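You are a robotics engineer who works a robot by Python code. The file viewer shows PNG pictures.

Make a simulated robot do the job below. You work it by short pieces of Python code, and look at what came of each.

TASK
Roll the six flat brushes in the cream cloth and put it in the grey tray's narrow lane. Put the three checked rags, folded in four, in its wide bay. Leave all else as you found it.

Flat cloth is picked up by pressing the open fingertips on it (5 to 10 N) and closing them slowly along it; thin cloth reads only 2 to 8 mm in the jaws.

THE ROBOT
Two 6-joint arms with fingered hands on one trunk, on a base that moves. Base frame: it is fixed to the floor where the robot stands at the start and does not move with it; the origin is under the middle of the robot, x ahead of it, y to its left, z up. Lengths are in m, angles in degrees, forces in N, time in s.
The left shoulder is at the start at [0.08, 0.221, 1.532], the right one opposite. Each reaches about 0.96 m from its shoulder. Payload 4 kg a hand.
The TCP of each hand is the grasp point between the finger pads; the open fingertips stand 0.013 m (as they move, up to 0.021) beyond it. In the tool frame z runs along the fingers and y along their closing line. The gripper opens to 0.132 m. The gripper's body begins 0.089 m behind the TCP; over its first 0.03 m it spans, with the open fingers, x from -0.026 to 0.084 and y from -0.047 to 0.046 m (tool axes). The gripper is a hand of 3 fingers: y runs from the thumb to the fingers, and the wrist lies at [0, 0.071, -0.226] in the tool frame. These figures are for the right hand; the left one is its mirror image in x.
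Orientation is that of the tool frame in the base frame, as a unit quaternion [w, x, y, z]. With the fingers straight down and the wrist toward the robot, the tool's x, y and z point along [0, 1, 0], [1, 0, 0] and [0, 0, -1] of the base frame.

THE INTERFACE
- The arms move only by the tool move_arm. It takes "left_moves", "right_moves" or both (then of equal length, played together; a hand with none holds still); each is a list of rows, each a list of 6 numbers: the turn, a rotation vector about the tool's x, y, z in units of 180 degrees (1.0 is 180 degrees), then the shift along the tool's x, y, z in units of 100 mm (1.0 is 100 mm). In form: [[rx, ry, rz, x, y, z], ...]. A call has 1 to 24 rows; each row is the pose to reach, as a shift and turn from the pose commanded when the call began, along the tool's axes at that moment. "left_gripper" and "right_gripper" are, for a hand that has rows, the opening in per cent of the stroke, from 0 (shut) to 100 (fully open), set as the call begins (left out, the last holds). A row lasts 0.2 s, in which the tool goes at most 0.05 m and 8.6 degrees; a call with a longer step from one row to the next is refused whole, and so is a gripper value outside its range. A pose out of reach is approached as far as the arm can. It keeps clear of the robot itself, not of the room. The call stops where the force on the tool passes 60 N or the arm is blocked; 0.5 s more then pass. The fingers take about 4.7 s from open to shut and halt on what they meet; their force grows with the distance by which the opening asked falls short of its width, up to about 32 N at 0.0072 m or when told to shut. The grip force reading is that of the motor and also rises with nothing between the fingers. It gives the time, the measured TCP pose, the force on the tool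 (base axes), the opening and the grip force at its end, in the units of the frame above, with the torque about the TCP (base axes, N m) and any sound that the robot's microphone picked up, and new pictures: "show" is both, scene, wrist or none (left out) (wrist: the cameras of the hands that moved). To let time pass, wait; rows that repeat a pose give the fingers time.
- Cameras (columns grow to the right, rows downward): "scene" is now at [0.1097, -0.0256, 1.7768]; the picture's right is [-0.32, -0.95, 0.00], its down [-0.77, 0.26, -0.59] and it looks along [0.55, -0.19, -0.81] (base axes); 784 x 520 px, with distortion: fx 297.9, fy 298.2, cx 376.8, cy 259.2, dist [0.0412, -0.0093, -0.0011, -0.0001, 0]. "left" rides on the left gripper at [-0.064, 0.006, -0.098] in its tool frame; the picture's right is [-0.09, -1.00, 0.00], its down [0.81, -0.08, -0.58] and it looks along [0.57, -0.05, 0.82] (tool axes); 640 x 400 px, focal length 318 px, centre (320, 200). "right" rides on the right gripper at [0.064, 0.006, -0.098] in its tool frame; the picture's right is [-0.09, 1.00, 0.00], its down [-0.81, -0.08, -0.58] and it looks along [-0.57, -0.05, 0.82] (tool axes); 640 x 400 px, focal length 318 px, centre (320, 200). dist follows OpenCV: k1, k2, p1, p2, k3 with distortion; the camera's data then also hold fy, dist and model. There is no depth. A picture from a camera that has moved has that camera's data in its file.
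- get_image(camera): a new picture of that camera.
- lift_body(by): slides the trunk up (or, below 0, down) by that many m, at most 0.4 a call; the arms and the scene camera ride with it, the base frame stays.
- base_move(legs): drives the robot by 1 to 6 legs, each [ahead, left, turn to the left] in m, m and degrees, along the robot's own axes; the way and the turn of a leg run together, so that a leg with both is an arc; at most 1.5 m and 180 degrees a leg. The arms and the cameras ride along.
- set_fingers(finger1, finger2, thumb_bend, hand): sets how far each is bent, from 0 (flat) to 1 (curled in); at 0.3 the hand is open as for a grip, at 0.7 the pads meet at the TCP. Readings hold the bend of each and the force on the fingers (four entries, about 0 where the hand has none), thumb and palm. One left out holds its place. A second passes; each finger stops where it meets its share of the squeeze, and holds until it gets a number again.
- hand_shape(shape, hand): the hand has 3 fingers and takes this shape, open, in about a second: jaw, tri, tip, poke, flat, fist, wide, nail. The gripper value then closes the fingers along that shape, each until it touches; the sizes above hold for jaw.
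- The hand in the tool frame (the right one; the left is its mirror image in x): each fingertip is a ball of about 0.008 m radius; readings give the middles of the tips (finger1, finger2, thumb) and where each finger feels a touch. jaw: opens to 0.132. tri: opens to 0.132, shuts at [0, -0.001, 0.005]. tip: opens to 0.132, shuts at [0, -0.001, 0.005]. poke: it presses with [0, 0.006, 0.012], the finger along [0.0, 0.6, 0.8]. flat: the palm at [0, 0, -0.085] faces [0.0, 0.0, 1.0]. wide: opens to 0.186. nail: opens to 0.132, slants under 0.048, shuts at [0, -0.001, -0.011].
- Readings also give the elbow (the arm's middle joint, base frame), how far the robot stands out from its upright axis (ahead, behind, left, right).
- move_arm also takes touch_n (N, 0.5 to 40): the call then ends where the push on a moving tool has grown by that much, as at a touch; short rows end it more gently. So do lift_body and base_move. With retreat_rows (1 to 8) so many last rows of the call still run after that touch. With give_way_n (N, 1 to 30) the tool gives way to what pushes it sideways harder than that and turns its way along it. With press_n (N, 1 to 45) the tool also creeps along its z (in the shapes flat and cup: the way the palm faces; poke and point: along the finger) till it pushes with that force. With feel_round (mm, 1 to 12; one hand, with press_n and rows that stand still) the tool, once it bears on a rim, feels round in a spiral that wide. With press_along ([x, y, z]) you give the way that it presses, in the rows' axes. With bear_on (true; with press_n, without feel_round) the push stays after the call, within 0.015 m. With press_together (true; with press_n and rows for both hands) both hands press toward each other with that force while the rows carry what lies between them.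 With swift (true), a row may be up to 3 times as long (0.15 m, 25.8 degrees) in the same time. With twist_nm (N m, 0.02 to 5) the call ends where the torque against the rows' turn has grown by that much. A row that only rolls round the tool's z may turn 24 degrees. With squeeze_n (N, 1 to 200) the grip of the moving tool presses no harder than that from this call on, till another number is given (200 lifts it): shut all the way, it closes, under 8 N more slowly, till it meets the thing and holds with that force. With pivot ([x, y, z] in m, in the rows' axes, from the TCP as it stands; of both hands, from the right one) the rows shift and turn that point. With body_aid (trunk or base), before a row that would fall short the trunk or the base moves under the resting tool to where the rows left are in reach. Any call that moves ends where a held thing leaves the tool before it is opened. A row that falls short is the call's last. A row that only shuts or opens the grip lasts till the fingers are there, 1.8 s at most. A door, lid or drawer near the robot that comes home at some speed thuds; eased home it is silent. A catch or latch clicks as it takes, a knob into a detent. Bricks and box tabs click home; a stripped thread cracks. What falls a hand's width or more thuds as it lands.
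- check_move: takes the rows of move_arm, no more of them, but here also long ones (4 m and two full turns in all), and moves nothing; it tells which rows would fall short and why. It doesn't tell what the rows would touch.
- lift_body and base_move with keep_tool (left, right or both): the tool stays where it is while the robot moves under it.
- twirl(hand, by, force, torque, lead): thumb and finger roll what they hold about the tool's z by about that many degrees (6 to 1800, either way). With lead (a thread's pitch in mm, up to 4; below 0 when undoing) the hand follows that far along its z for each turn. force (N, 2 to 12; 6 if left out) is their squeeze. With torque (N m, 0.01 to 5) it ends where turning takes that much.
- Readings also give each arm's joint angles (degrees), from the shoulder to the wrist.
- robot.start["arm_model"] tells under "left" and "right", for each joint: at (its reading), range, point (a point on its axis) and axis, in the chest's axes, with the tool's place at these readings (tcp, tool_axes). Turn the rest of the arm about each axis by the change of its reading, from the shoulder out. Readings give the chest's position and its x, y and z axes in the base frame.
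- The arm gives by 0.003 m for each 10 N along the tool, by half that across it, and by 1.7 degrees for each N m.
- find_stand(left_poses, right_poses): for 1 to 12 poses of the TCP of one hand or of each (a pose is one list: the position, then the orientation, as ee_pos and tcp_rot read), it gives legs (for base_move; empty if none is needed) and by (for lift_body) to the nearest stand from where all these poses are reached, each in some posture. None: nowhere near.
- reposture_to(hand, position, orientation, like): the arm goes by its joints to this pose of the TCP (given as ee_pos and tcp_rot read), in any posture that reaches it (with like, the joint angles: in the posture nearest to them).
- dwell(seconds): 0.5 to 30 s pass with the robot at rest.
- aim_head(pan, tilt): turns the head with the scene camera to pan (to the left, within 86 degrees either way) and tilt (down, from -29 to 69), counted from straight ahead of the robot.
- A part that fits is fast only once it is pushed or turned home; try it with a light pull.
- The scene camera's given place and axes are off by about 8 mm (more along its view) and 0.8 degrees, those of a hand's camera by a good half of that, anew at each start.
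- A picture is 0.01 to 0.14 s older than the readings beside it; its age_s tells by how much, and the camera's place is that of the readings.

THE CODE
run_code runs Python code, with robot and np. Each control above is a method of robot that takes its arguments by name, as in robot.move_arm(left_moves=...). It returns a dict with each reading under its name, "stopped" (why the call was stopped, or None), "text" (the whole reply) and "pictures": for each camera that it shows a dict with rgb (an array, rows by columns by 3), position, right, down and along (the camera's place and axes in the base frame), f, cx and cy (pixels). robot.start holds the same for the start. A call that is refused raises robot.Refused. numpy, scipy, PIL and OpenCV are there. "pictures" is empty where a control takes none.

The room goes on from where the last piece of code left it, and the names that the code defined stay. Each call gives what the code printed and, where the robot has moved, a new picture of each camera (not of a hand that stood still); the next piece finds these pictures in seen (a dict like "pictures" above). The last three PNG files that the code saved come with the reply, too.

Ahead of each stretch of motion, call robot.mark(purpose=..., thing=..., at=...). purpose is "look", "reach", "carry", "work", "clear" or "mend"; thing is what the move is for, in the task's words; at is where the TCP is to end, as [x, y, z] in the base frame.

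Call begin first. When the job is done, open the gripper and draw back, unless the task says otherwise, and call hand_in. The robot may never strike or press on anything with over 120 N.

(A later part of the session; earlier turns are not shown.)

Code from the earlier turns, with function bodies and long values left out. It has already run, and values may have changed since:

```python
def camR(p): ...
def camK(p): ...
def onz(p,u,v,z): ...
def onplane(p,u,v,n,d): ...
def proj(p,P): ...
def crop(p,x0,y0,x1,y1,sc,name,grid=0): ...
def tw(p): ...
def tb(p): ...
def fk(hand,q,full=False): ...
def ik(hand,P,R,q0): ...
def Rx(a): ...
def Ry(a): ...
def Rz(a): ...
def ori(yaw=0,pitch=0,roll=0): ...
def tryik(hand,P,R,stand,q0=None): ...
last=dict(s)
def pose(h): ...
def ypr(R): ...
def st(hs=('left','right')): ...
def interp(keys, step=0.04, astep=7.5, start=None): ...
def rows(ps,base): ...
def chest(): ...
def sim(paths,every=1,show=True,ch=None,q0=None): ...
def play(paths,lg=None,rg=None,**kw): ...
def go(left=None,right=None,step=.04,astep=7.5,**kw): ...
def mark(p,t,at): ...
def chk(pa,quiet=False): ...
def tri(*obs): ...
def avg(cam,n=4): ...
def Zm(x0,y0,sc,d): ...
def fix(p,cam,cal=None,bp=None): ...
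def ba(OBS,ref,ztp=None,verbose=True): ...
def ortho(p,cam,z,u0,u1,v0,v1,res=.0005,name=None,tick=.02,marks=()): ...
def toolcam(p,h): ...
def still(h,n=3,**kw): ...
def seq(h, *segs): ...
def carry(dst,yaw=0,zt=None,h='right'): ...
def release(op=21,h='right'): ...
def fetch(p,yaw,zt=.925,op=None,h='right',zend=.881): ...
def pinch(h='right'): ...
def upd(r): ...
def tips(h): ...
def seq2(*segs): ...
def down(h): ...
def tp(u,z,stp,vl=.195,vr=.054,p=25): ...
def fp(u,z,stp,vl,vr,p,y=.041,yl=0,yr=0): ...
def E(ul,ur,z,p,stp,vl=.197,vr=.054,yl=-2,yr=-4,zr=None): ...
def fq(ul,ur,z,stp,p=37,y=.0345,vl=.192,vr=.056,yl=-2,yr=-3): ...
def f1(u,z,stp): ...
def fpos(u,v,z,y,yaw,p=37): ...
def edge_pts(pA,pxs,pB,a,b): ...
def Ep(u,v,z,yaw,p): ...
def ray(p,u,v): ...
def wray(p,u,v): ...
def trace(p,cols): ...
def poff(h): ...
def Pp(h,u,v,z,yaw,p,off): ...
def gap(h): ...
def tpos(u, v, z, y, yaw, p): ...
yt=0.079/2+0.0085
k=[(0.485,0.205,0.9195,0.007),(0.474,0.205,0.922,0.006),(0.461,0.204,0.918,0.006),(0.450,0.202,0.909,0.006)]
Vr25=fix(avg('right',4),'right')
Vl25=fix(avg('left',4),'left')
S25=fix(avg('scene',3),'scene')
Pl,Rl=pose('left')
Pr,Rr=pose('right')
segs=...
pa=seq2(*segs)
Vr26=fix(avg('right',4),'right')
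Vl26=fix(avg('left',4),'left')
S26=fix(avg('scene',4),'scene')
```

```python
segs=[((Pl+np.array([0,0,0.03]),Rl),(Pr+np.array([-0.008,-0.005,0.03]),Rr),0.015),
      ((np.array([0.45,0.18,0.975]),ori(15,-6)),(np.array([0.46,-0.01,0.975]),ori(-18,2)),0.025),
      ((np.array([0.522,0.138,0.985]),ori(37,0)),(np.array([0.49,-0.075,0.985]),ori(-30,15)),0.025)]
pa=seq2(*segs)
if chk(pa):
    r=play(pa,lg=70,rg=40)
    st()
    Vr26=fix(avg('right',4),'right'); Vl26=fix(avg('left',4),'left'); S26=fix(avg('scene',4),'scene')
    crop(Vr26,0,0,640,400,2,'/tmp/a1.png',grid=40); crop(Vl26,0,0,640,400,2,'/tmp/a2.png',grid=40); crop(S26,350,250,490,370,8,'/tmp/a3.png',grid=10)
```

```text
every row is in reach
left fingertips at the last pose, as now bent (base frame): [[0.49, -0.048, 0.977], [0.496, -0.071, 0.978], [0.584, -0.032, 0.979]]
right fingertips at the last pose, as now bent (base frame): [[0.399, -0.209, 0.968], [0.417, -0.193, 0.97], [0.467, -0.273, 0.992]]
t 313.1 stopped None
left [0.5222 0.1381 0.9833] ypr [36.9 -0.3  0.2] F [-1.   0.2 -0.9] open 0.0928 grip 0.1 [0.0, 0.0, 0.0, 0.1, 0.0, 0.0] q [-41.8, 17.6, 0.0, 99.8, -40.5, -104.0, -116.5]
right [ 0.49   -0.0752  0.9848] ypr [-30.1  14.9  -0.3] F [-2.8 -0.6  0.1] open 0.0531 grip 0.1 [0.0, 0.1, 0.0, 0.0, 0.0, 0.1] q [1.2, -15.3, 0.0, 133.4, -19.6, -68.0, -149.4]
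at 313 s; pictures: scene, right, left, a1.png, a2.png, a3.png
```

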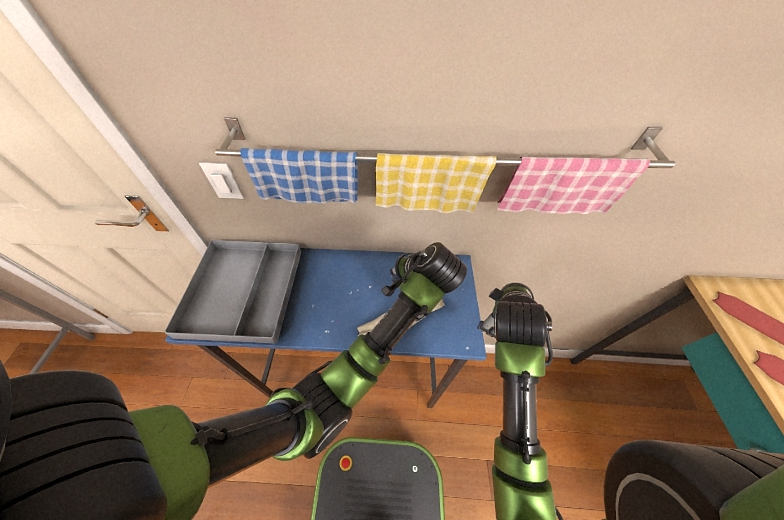

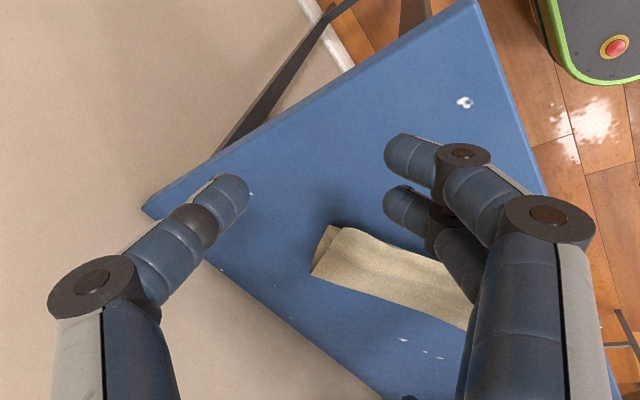

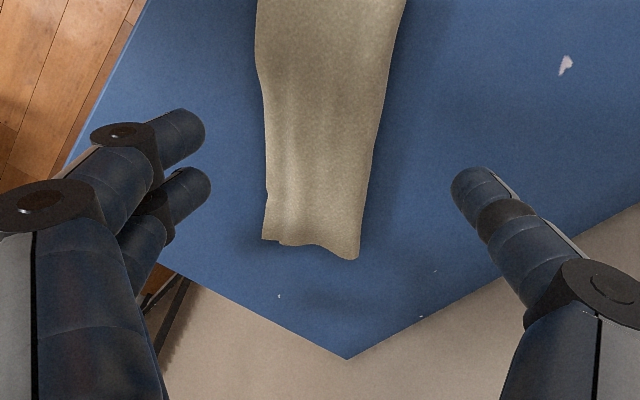

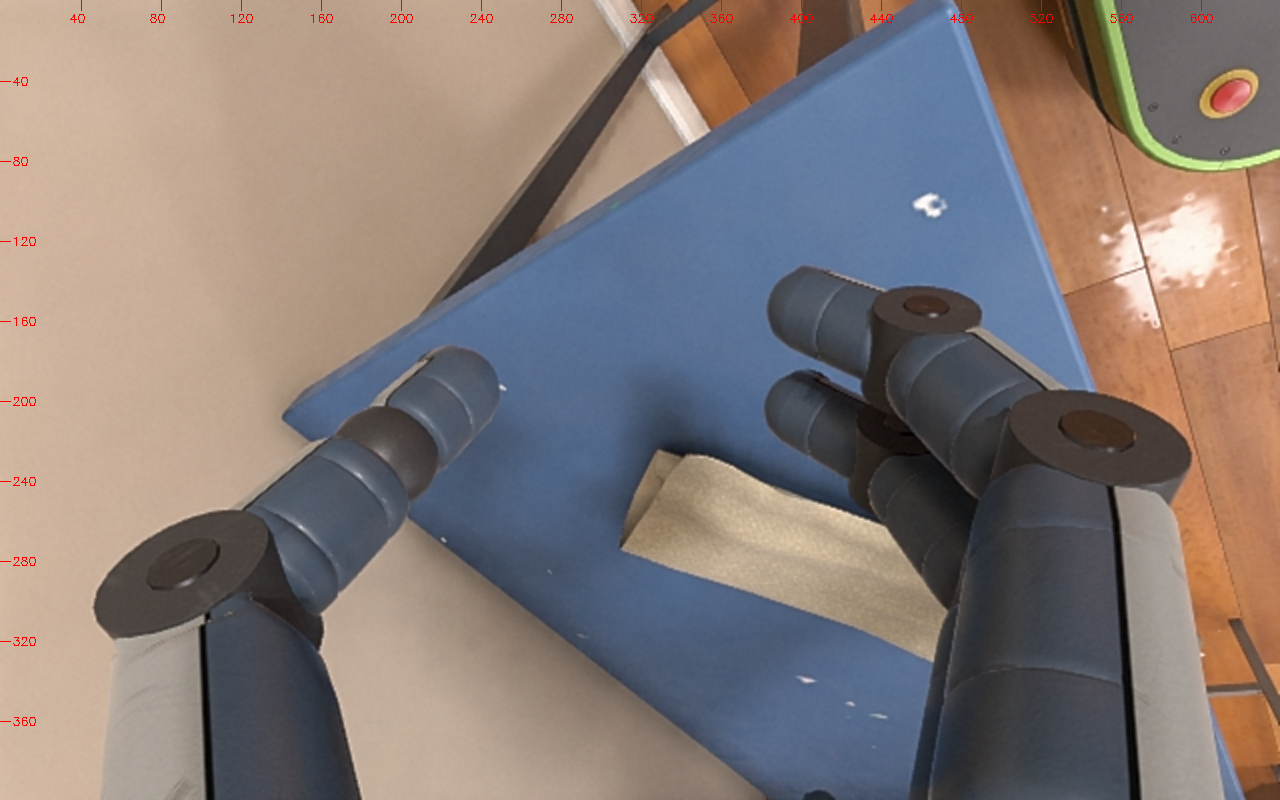

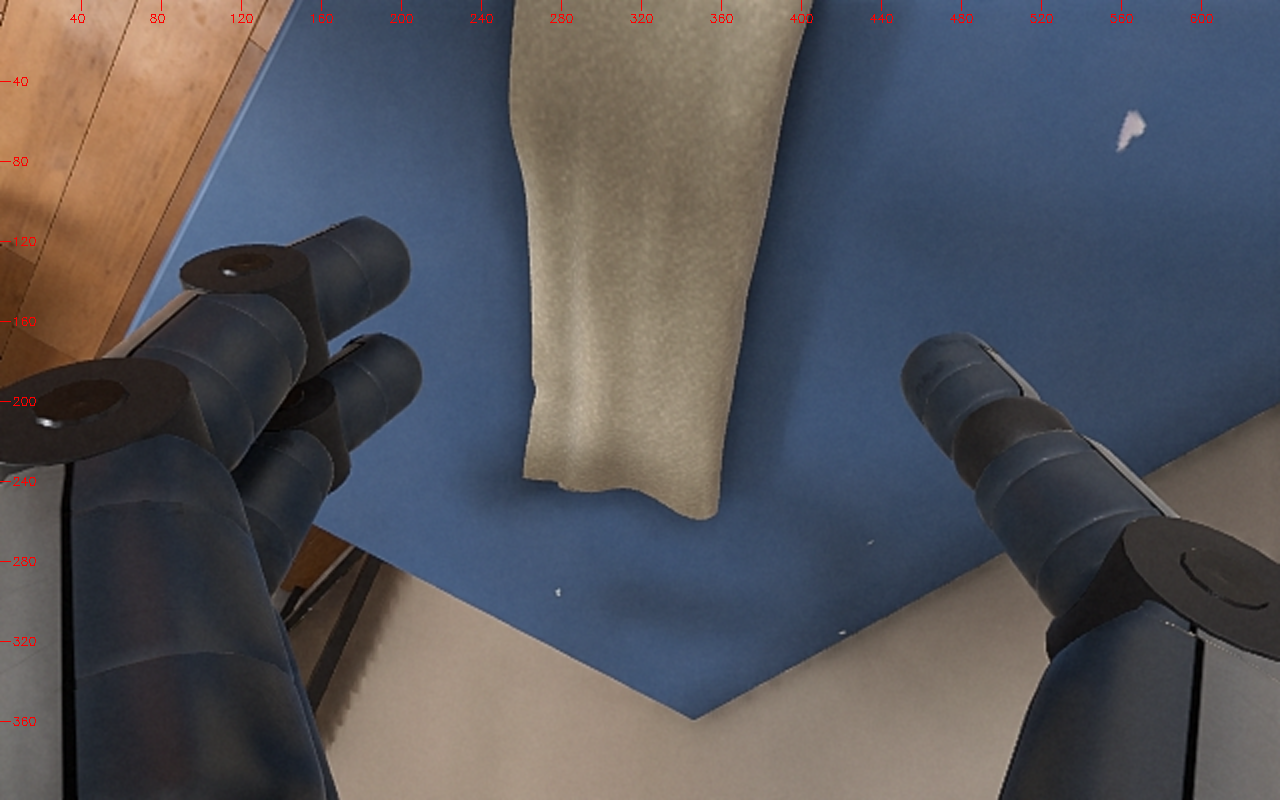

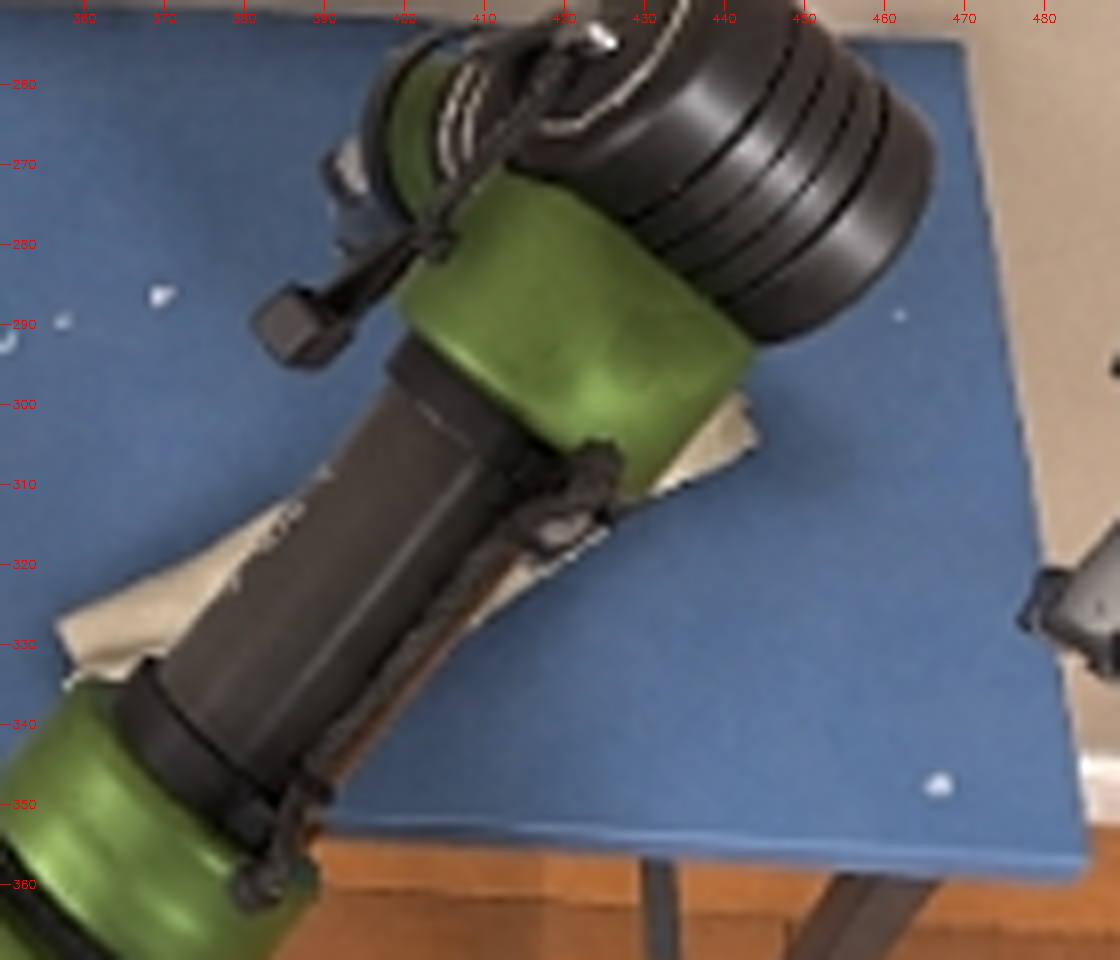

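```python
near=np.array([tw(onz(Vl26,*px,0.897)) for px in [(256,5),(255,60),(262,100),(266,160),(266,200)]])
far=np.array([tw(onz(Vl26,*px,0.897)) for px in [(405,2),(391,60),(382,110),(372,160),(363,220)]])
print(near,far)
e1=tri((Vl26,262,238),(Vr26,341,226),(S26,444.3,304)); e2=tri((Vl26,356,257),(Vr26,310,273))
print('right end',e1,e2)
l1=tw(onz(Vl25,375,60,0.90)); l2=tw(onz(S26,356.5,328,0.895)); print('left end',l1,l2)
ortho(Vl26,None,0.897,0.40,0.66,0.0,0.30,0.0003,'/tmp/a1.png',0.02)
ortho(S26,None,0.92,0.38,0.78,0.44,0.82,0.0004,'/tmp/a2.png',0.02)
```

```text
[[0.4621 0.1475 0.897 ]
 [0.4771 0.126  0.897 ]
 [0.4933 0.1108 0.897 ]
 [0.5192 0.0804 0.897 ]
 [0.5389 0.0544 0.897 ]] [[0.5164 0.1993 0.897 ]
 [0.5322 0.177  0.897 ]
 [0.5498 0.1551 0.897 ]
 [0.5706 0.1284 0.897 ]
 [0.6034 0.0898 0.897 ]]
right end (array([0.5599, 0.0201, 0.8932]), [0.6, 0.3, 0.1]) (array([0.6244, 0.0615, 0.8993]), [1.5, 1.2])
left end [0.4073 0.2365 0.9   ] [0.4692 0.2694 0.895 ]
at 313 s; pictures: a1.png, a2.png
```

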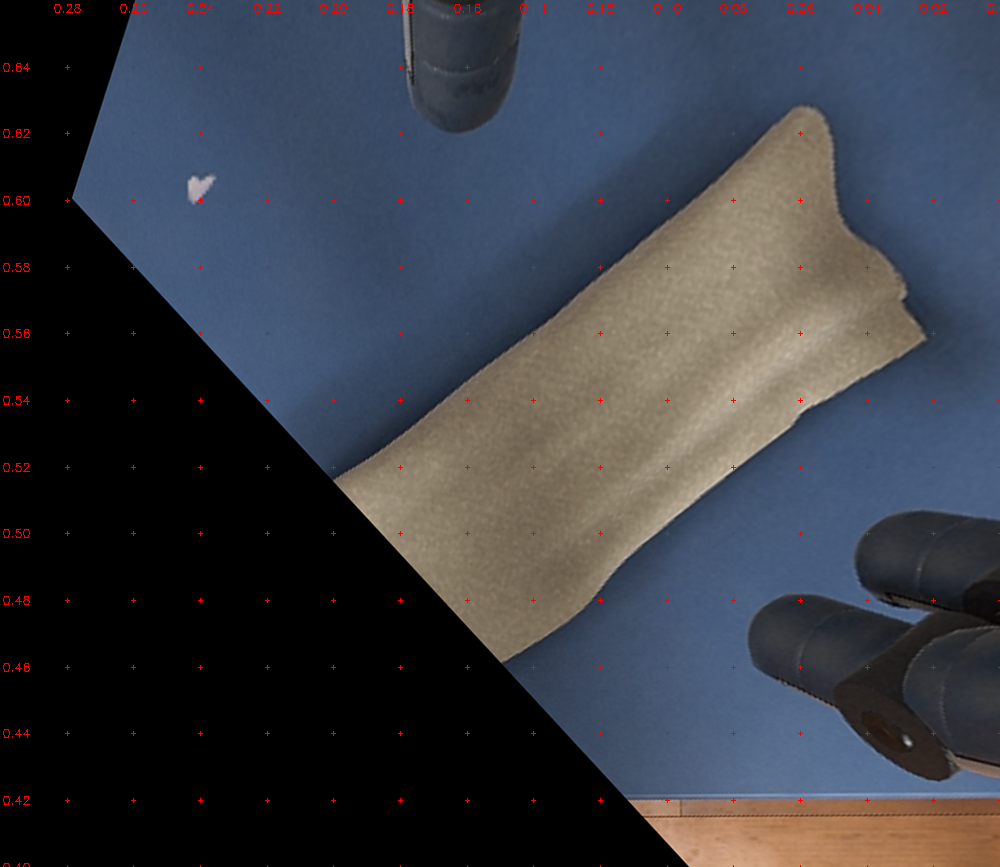

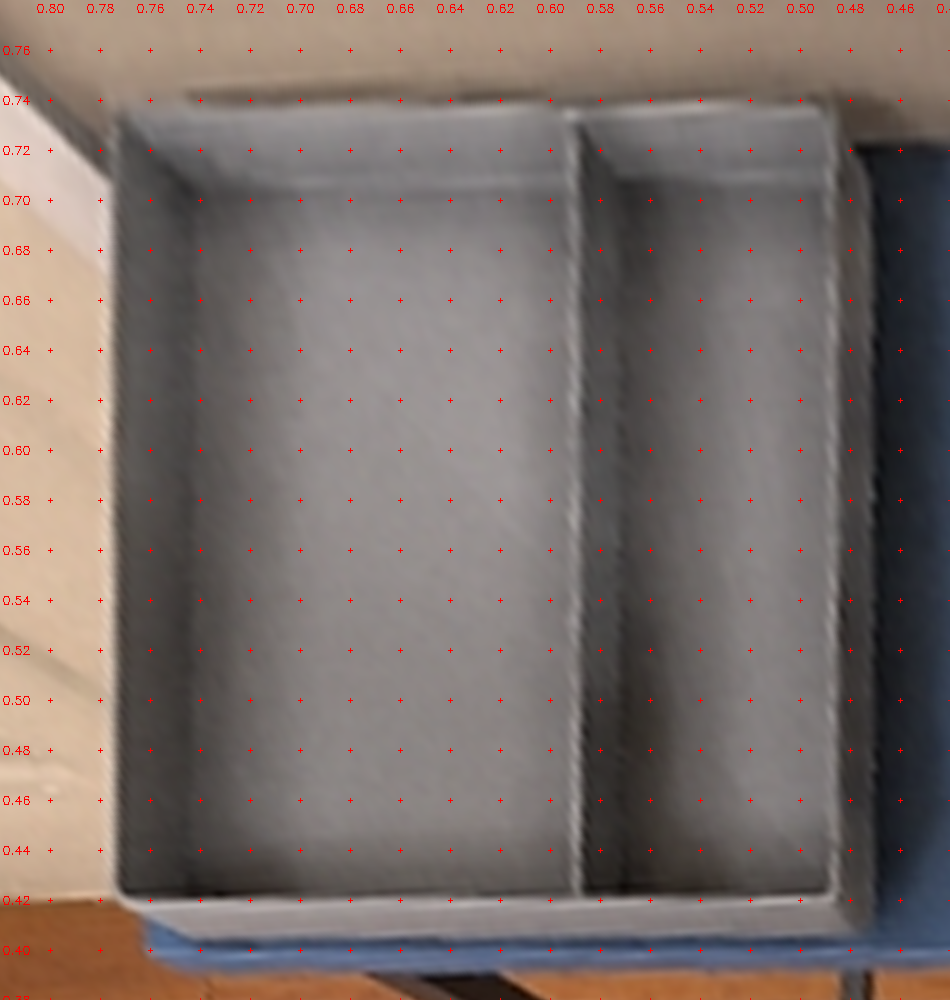

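```python
a=np.array([-np.sin(np.radians(36)),np.cos(np.radians(36)),0]); n=np.array([a[1],-a[0],0])
G=np.array([0.515,0.147,0.8965])+0.012*a-0.001*n
print(G)
pa=seq('left',(G,ori(36,0),0.045),(G+np.array([0,0,0.07]),ori(36,0),0.045),(np.array([0.5675,0.538,0.965]),ori(90,0),0.045),(np.array([0.5675,0.538,0.905]),ori(90,0),0.045))
print(len(pa['left']),chk(pa))
print(tryik('left',np.array([0.5675,0.538,0.905]),ori(90,0),chest()[0],np.array(last['left_joint angles'])))
```

```text
[0.5071 0.1561 0.8965]
every row is in reach
left fingertips at the last pose, as now bent (base frame): [[0.686, 0.269, 0.899], [0.709, 0.26, 0.9], [0.734, 0.368, 0.901]]
15 True
(array([   8.,   13.,    0.,   93.,  -40.,  -97., -106.]), np.float64(0.0), 'elb', array([0.23, 0.42, 1.07]), 'wr', array([0.57, 0.47, 1.13]))
at 313 s; pictures: scene
```

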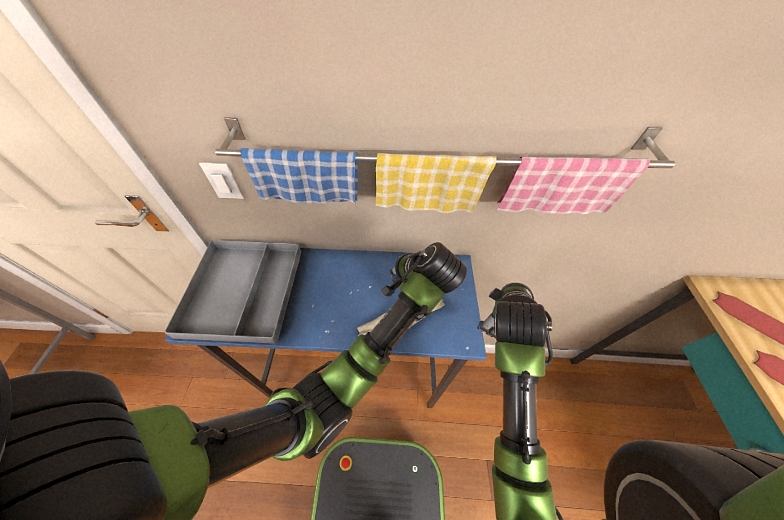

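```python
mark('reach','roll of brushes in the cream cloth',G)
r=play(seq('left',(G+np.array([0,0,0.035]),ori(36,-0.5),0.016),(G+np.array([0,0,0.0005]),ori(36,-0.5),0.009)),lg=56)
st(['left']); print(tips('left'))
Va=fix(avg('left',2),'left')
r=upd(robot.move_arm(left_moves=[[0]*6]*2,left_gripper=0,squeeze_n=7))
st(['left']); print(tips('left'))
Vl27=fix(avg('left',3),'left'); Vr27=fix(avg('right',3),'right')
crop(Va,0,0,640,400,1.5,'/tmp/a1.png',grid=40); crop(Vl27,0,0,640,400,1.5,'/tmp/a2.png',grid=40); crop(Vr27,280,180,520,400,4,'/tmp/a3.png',grid=20)
```

```text
t 315.1 stopped None
left [0.5066 0.157  0.8971] ypr [36.  -0.3 -0.3] F [ 0.4 -0.2 -0.2] open 0.0739 grip 0.1 [0.1, 0.1, 0.1, 0.1, 0.0, 0.0] q [-41.1, 10.4, 0.0, 94.9, -38.5, -93.7, -109.7]
[[0.4627 0.1407 0.8911]
 [0.4782 0.1218 0.8923]
 [0.5436 0.1847 0.893 ]]
t 319.9 stopped None
left [0.5069 0.1569 0.8982] ypr [36.  -0.1 -0.1] F [ 0.1 -0.6  2.3] open 0.047 grip 4.5 [0.1, 0.1, 0.0, 0.1, 0.8, 0.1] q [-41.1, 10.5, 0.0, 95.0, -38.7, -93.7, -109.8]
[[0.4889 0.1584 0.8923]
 [0.503  0.1394 0.8928]
 [0.5504 0.1881 0.8938]]
at 320 s; pictures: scene, left, a1.png, a2.png, a3.png
```

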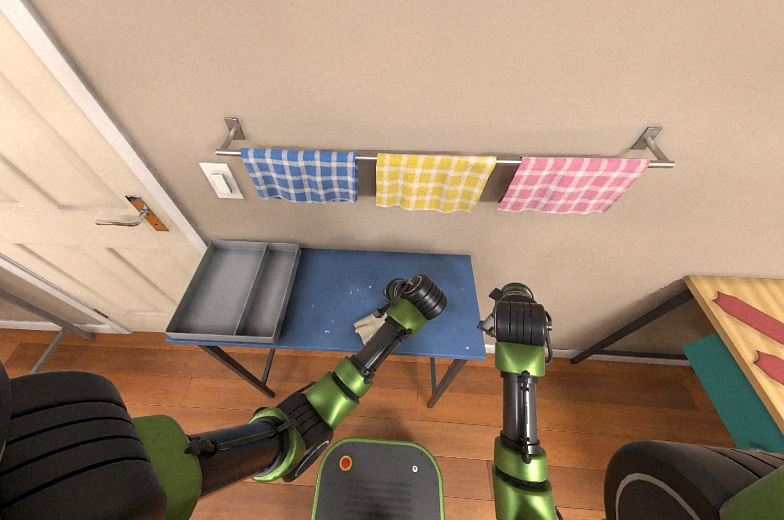

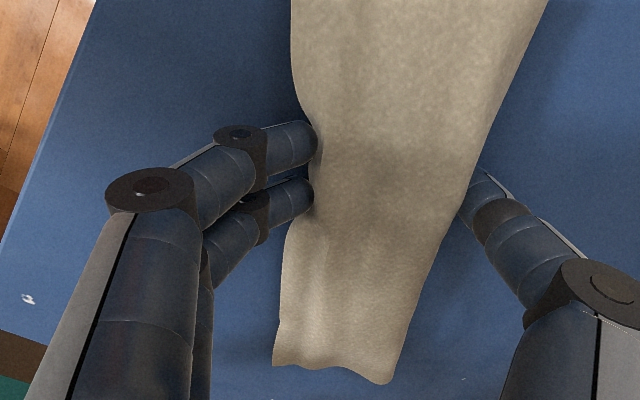

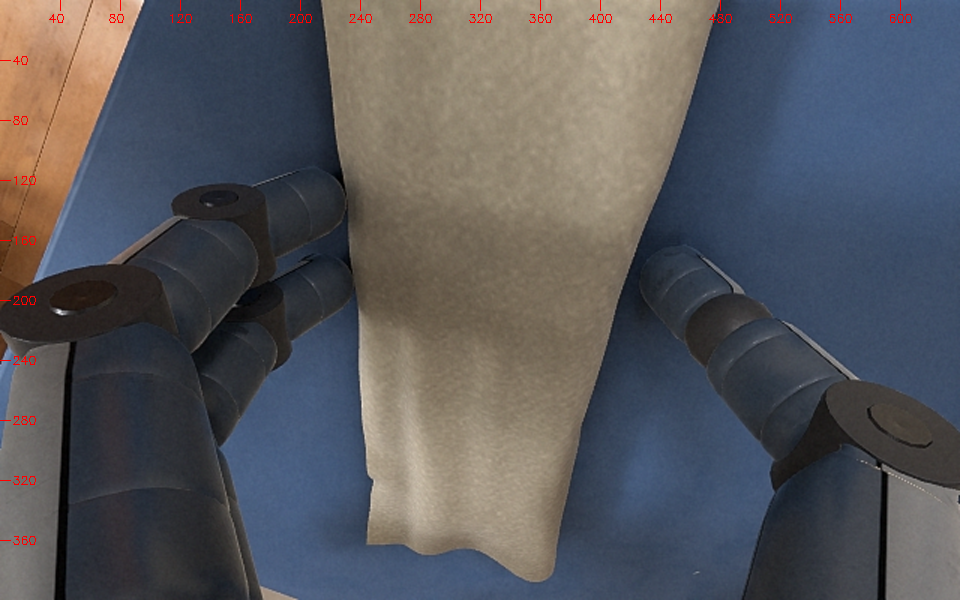

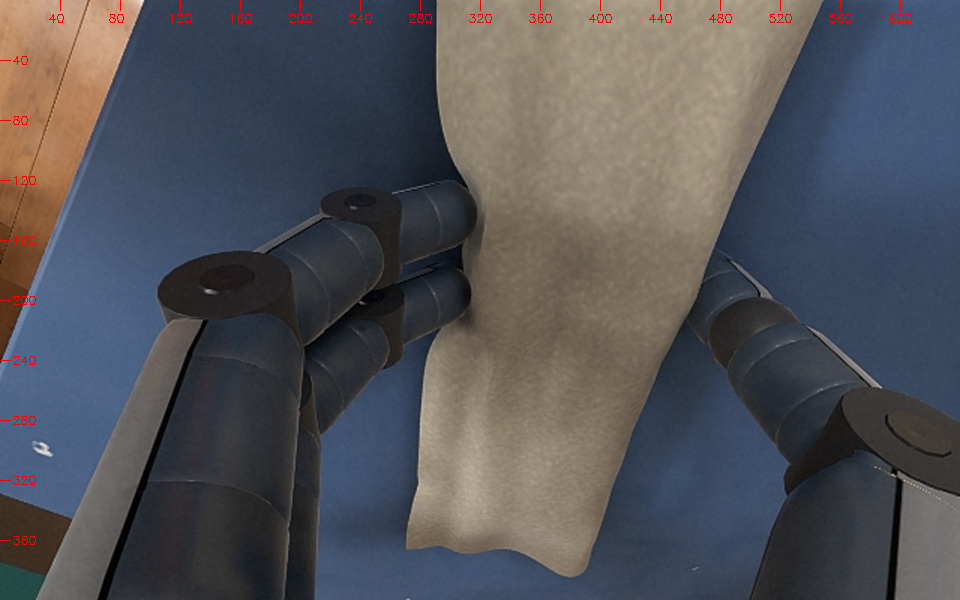

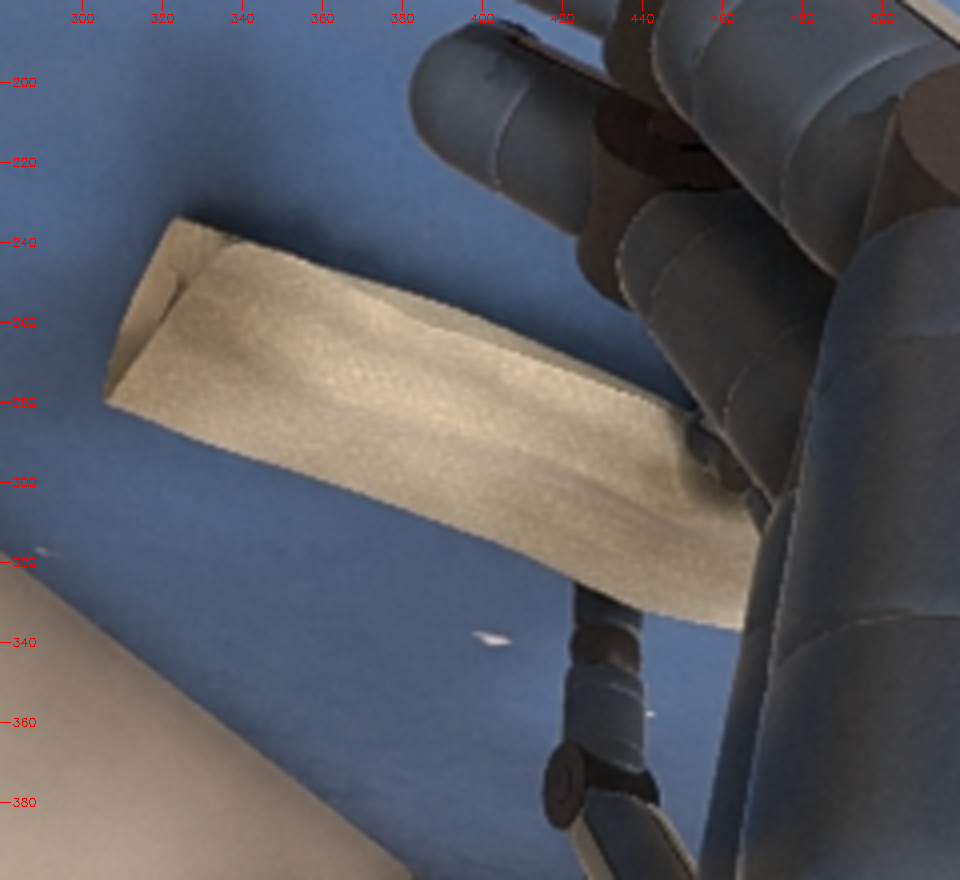

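```python
r=upd(robot.move_arm(left_moves=[[0]*6]*2,left_gripper=32.5,squeeze_n=12))
st(['left']); print(tips('left'),last['left_fingertips'],last['left_finger forces'])
Vl27=fix(avg('left',3),'left'); Vr27=fix(avg('right',3),'right')
crop(Vr27,280,180,520,400,4,'/tmp/a3.png',grid=20)
```

```text
t 323.1 stopped None
left [0.5068 0.1568 0.8983] ypr [36.  -0.1 -0.1] F [ 0.3 -0.9  2.4] open 0.047 grip 4.9 [0.1, 0.1, 0.0, 0.0, 0.8, 0.1] q [-41.2, 10.5, 0.0, 95.0, -38.7, -93.7, -109.8]
[[0.4888 0.1584 0.8924]
 [0.5029 0.1394 0.8929]
 [0.5504 0.188  0.8939]] [[-0.0118, 0.0136, 0.0059], [0.0118, 0.0134, 0.0054], [0.0003, -0.0536, 0.0042]] [0.1, 0.1, 0.0, 0.0, 0.8, 0.1]
at 324 s; pictures: scene, a3.png
```

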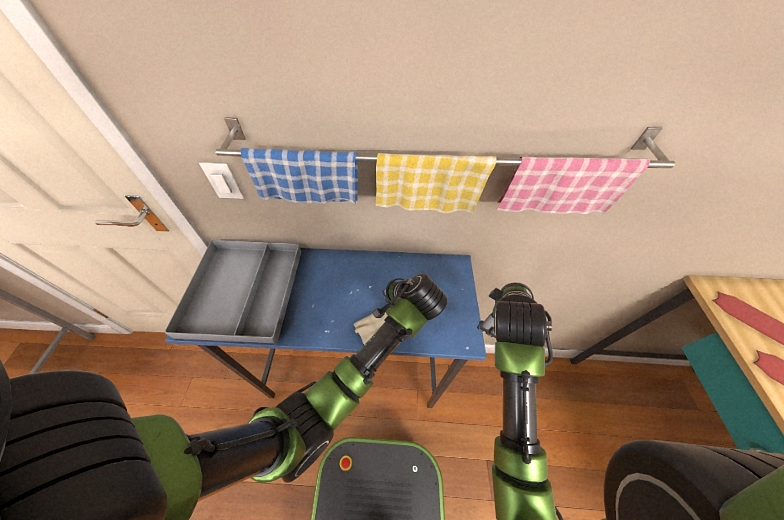

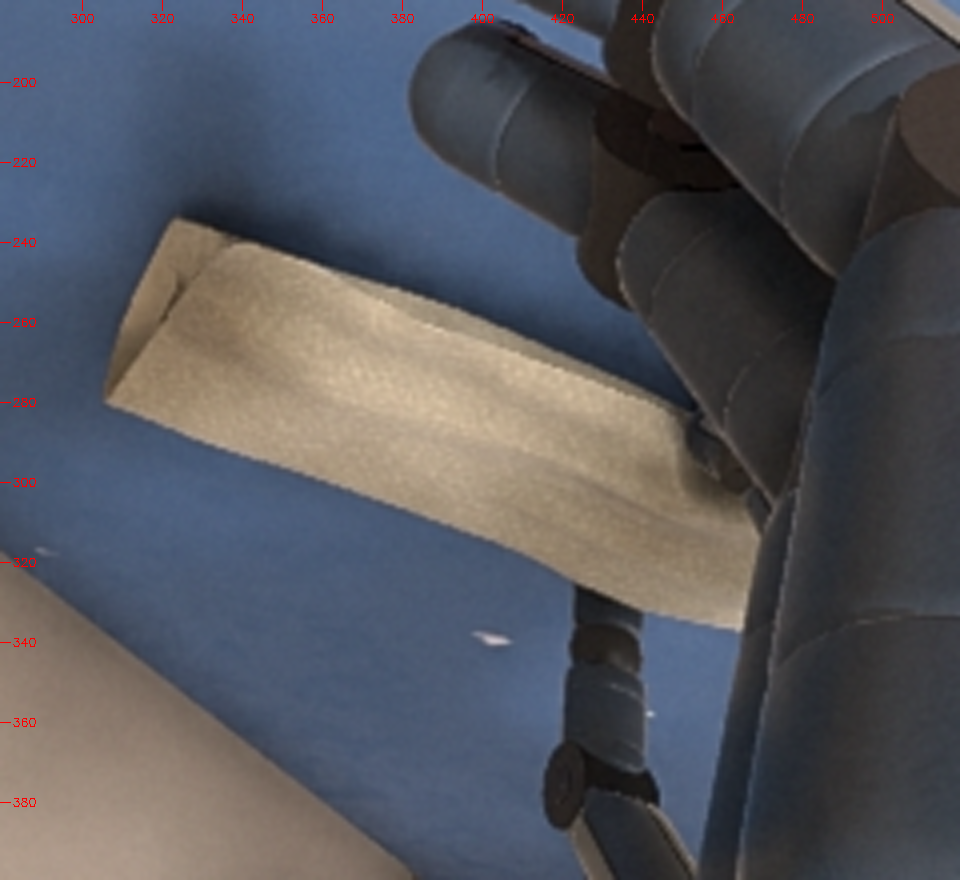

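```python
r=upd(robot.move_arm(left_moves=[[0]*6]*1,left_gripper=26,squeeze_n=12))
st(['left']); print(last['left_fingertips'])
P,R=pose('left'); R=ori(36,0)
mark('carry','roll of brushes in the cream cloth',np.array([0.5675,0.52,0.912]))
r=play(seq('left',(P+np.array([0,0,0.012]),R,0.004),(P+np.array([0,0,0.035]),R,0.008)))
st(['left']); print(last['left_fingertips'])
Vl28=fix(avg('left',3),'left'); Vr28=fix(avg('right',3),'right'); S28=fix(avg('scene',3),'scene')
crop(Vr28,280,180,520,400,4,'/tmp/a3.png',grid=20); crop(S28,330,240,470,360,8,'/tmp/a2.png',grid=10)
```

```text
t 326.2 stopped None
left [0.5069 0.1569 0.8983] ypr [36.  -0.1 -0.1] F [ 0.6 -0.5  2.8] open 0.047 grip 4.8 [0.1, 0.0, 0.1, 0.1, 0.7, 0.1] q [-41.1, 10.5, 0.0, 95.0, -38.7, -93.7, -109.8]
[[-0.0118, 0.0136, 0.0059], [0.0118, 0.0134, 0.0054], [0.0003, -0.0536, 0.0042]]
STOPPED stopped in row 6 (left hand): the held thing left the tool; the commanded pose is now the measured one
t 327.8 stopped stopped in row 6 (left hand): the held thing left the tool; the commanded pose is now the measured one
left [0.5073 0.1569 0.9313] ypr [36.  -0.3 -0.3] F [-0.4 -1.1 -1.3] open 0.0323 grip 0.1 [0.0, 0.0, 0.0, 0.1, 0.1, 0.0] q [-41.0, 11.5, 0.0, 99.3, -38.8, -97.9, -113.2]
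[[-0.0119, 0.0221, 0.0054], [0.0122, 0.0211, 0.0046], [0.0002, -0.0276, 0.0037]]
at 328 s; pictures: scene, left, a3.png, a2.png
```

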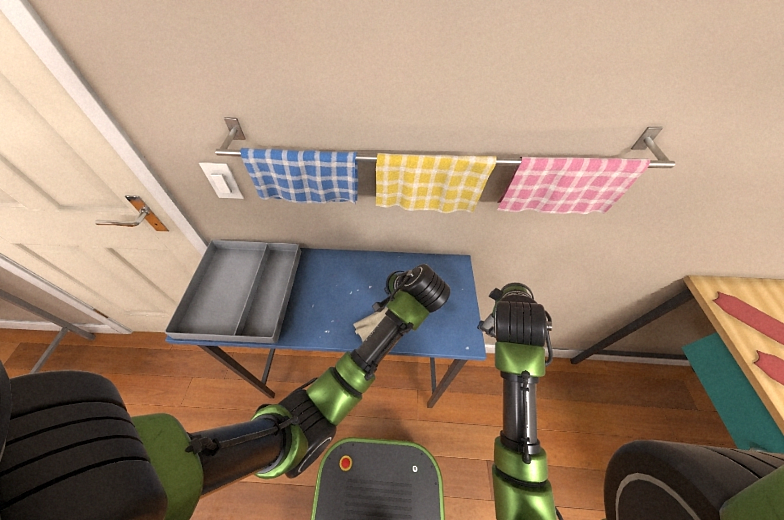

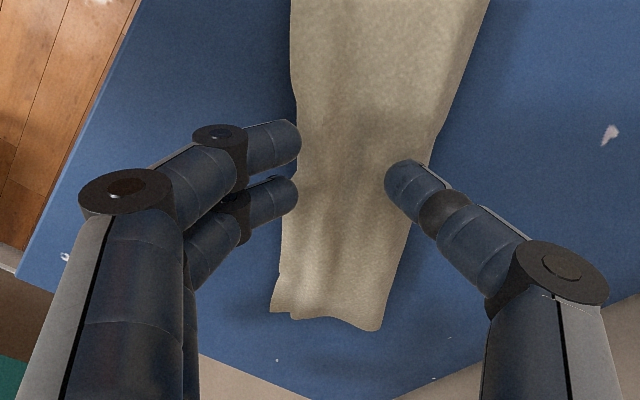

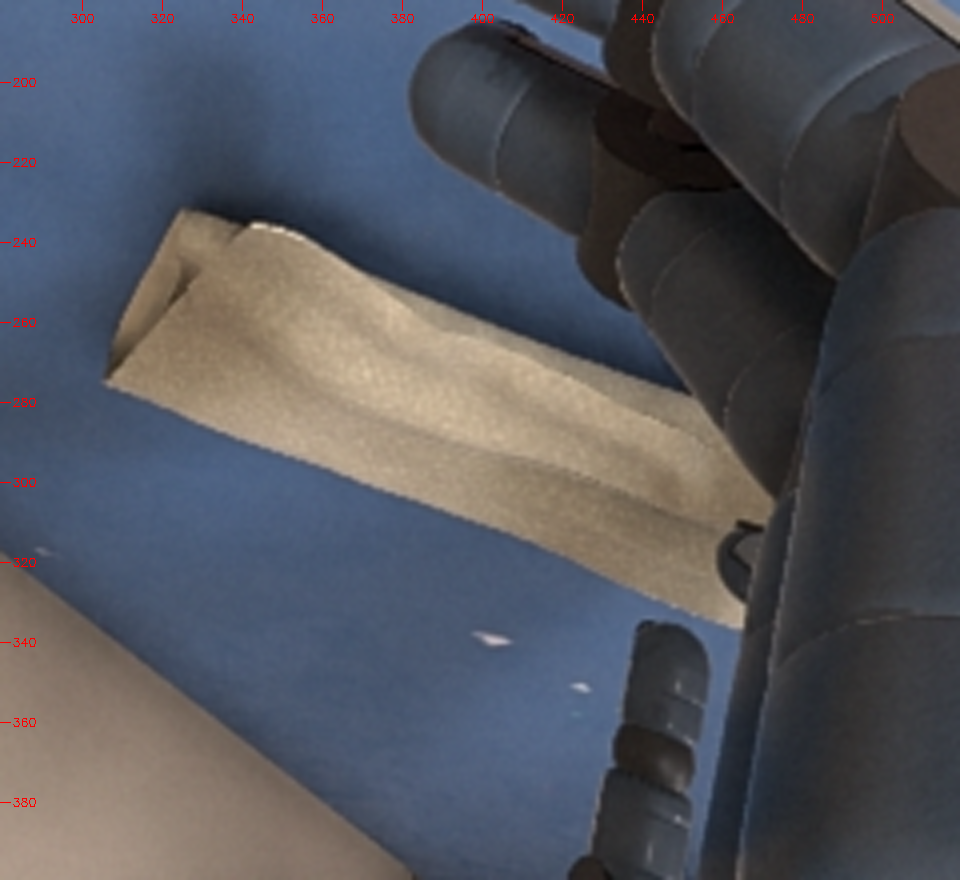

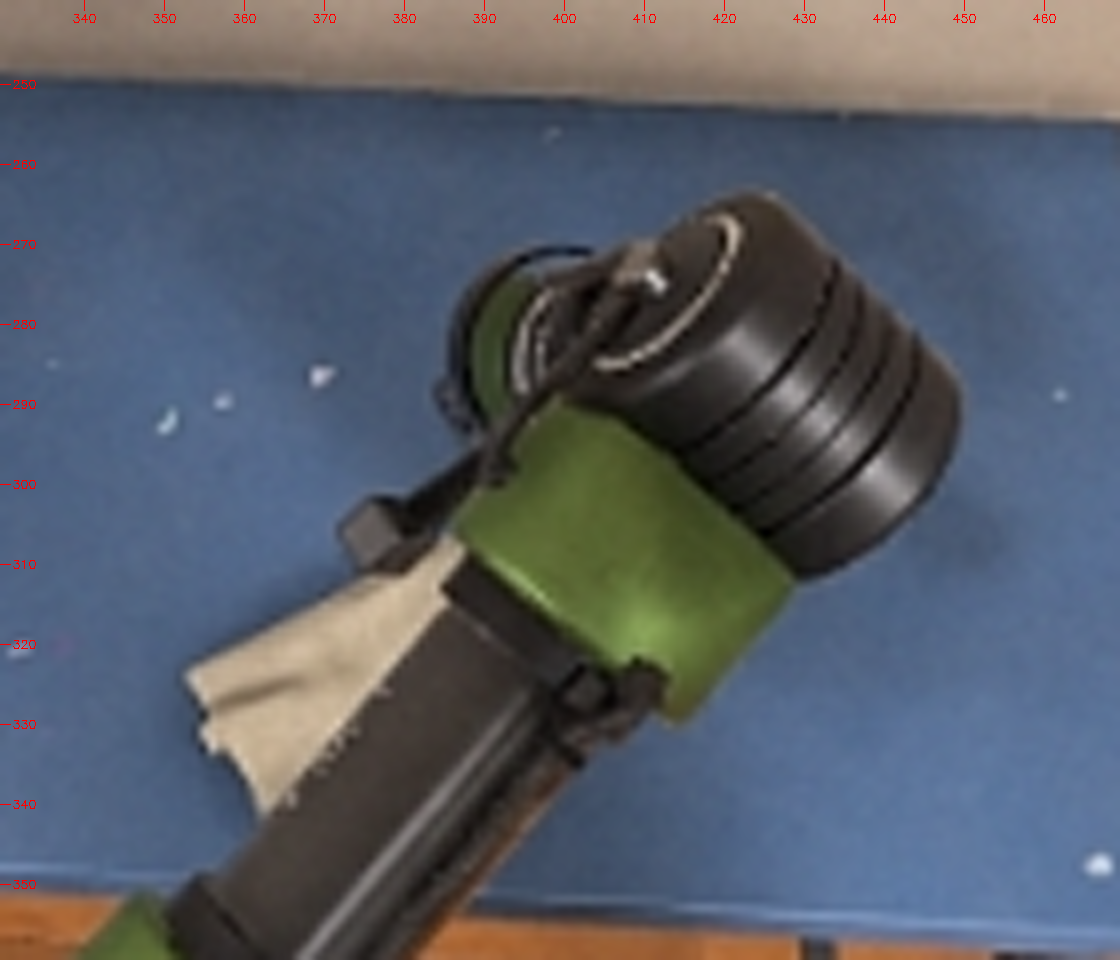

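```python
def sn(P,C=np.array([0.515,0.147,0.897])): return np.round([(P-C)@a,(P-C)@n],4)
for px in [(290,5),(292,70),(296,115),(283,225),(280,270),(270,310)]: print('near',sn(tw(onz(Vl28,*px,0.892))))
for px in [(489,3),(462,75),(436,140),(408,228),(393,280),(378,329)]: print('far',sn(tw(onz(Vl28,*px,0.893))))
print('left end',sn(tw(onz(S28,352.5,324,0.895))),sn(tw(onz(S28,362,341,0.895))))
print('right end',sn(tri((Vl28,378,329),(Vr28,306,274))[0]),tri((Vl28,378,329),(Vr28,306,274)))
```

```text
near [ 0.0609 -0.0218]
near [ 0.0375 -0.0199]
near [ 0.0182 -0.0171]
near [-0.0478 -0.0209]
near [-0.0857 -0.0216]
near [-0.1284 -0.0276]
far [0.0691 0.0521]
far [0.0432 0.0512]
far [0.0134 0.0495]
far [-0.041   0.0503]
far [-0.0852  0.052 ]
far [-0.14    0.0535]
left end [0.1296 0.0512] [ 0.1321 -0.0053]
right end [-0.1353  0.0514] (array([0.6361, 0.0678, 0.8945]), [2.4, 1.6])
at 328 s; pictures: none, as the robot has not moved
```

```python
G=np.array([0.515,0.147,0.8945])+0.012*a+0.015*n
mark('mend','roll of brushes in the cream cloth',G)
r=play(seq('left',(G+np.array([0,0,0.037]),ori(36,-0.8),0.002)),lg=60.5)
print(last['left_opening'])
r=play(seq('left',(G+np.array([0,0,0.012]),ori(36,-0.8),0.012),(G,ori(36,-0.8),0.005)))
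r=upd(robot.move_arm(left_moves=[[0]*6]*4,press_n=3))
st(['left']); print(tips('left'))
r=upd(robot.move_arm(left_moves=[[0]*6]*2,left_gripper=0,squeeze_n=15,press_n=3))
st(['left']); print(tips('left'),last['left_fingertips'])
Vl29=fix(avg('left',3),'left'); Vr29=fix(avg('right',3),'right')
crop(Vr29,280,180,520,400,4,'/tmp/a3.png',grid=20)
```

```text
0.0806
t 332.7 stopped None
left [0.5197 0.1659 0.894 ] ypr [36.  -0.7  0.2] F [-0.1 -0.3  3.8] open 0.0806 grip 0.0 [0.9, 0.8, 0.0, 0.0, 2.2, 0.0] q [-39.2, 11.4, 0.0, 93.1, -38.2, -92.2, -111.0]
[[0.4738 0.1476 0.8891]
 [0.4881 0.1272 0.8891]
 [0.559  0.195  0.8896]]
t 338.6 stopped None
left [0.5199 0.1659 0.8957] ypr [36.  -0.8  0.2] F [-0.6 -1.   1.2] open 0.0451 grip 15.3 [2.8, 8.5, 0.0, 0.1, 4.7, 0.0] q [-39.1, 11.4, 0.0, 93.4, -38.1, -92.5, -111.3]
[[0.5072 0.1711 0.8885]
 [0.5224 0.153  0.8901]
 [0.5686 0.201  0.8914]] [[-0.0116, 0.0072, 0.0074], [0.0119, 0.0055, 0.0055], [0.0002, -0.0601, 0.0038]]
at 339 s; pictures: scene, left, a3.png
```

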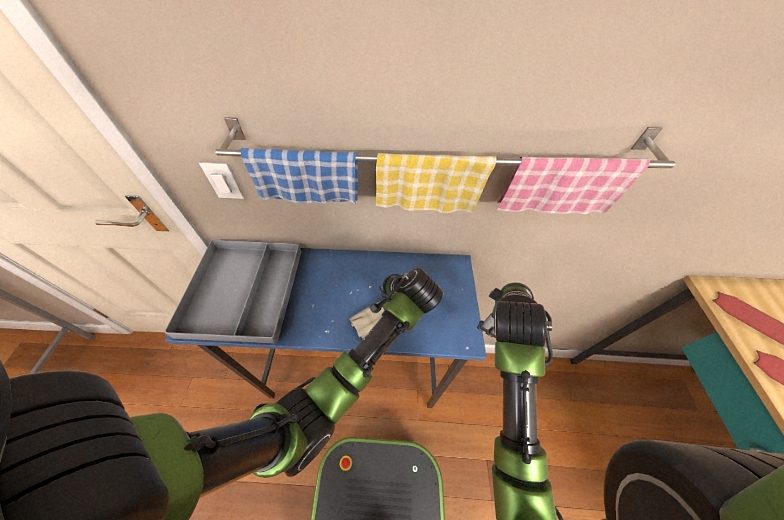

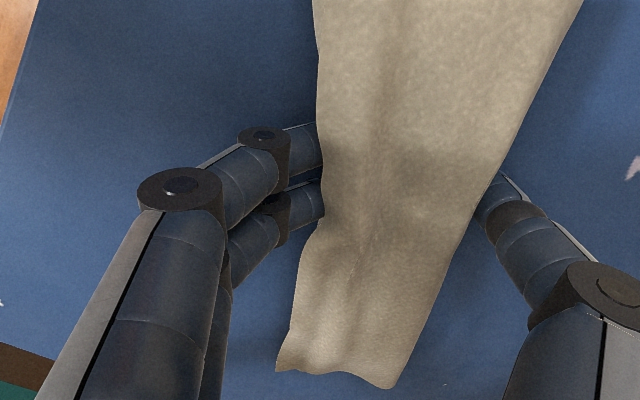

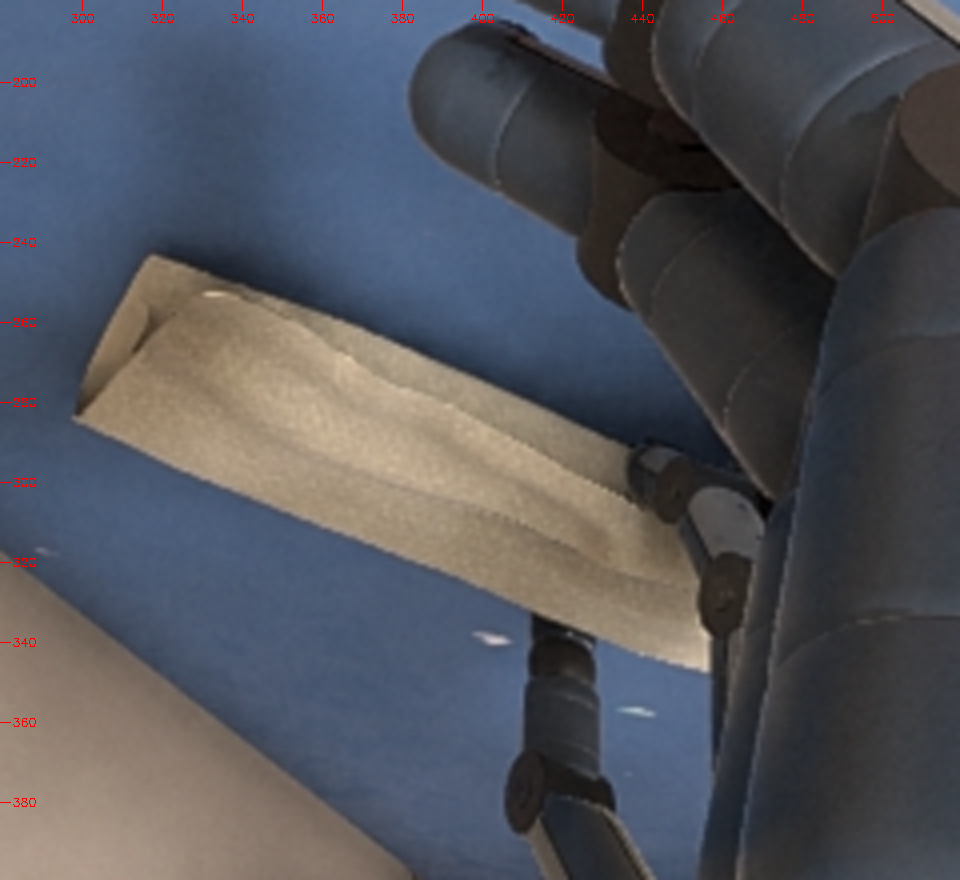

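```python
P,R=pose('left'); R=ori(36,-0.8)
mark('carry','roll of brushes in the cream cloth',np.array([0.5675,0.512,0.912]))
r=play(seq('left',(P+np.array([0,0,0.010]),R,0.004),(P+np.array([0,0,0.03]),R,0.007)))
st(['left']); print(last['left_fingertips'])
Vl30=fix(avg('left',3),'left'); Vr30=fix(avg('right',3),'right'); S30=fix(avg('scene',3),'scene')
crop(Vr30,270,180,510,400,4,'/tmp/a3.png',grid=20); crop(S30,330,240,470,360,8,'/tmp/a2.png',grid=10)
```

```text
t 340.6 stopped None
left [0.5198 0.1655 0.9247] ypr [36.  -0.9  0.3] F [-0.1 -0.1 -2.6] open 0.0448 grip 15.2 [1.0, 7.5, 0.1, 0.1, 5.3, 0.1] q [-39.2, 12.3, 0.0, 97.2, -38.4, -96.2, -114.2]
[[-0.0116, 0.0072, 0.0074], [0.0119, 0.0055, 0.0055], [0.0002, -0.0601, 0.0038]]
at 341 s; pictures: scene, left, a3.png, a2.png
```

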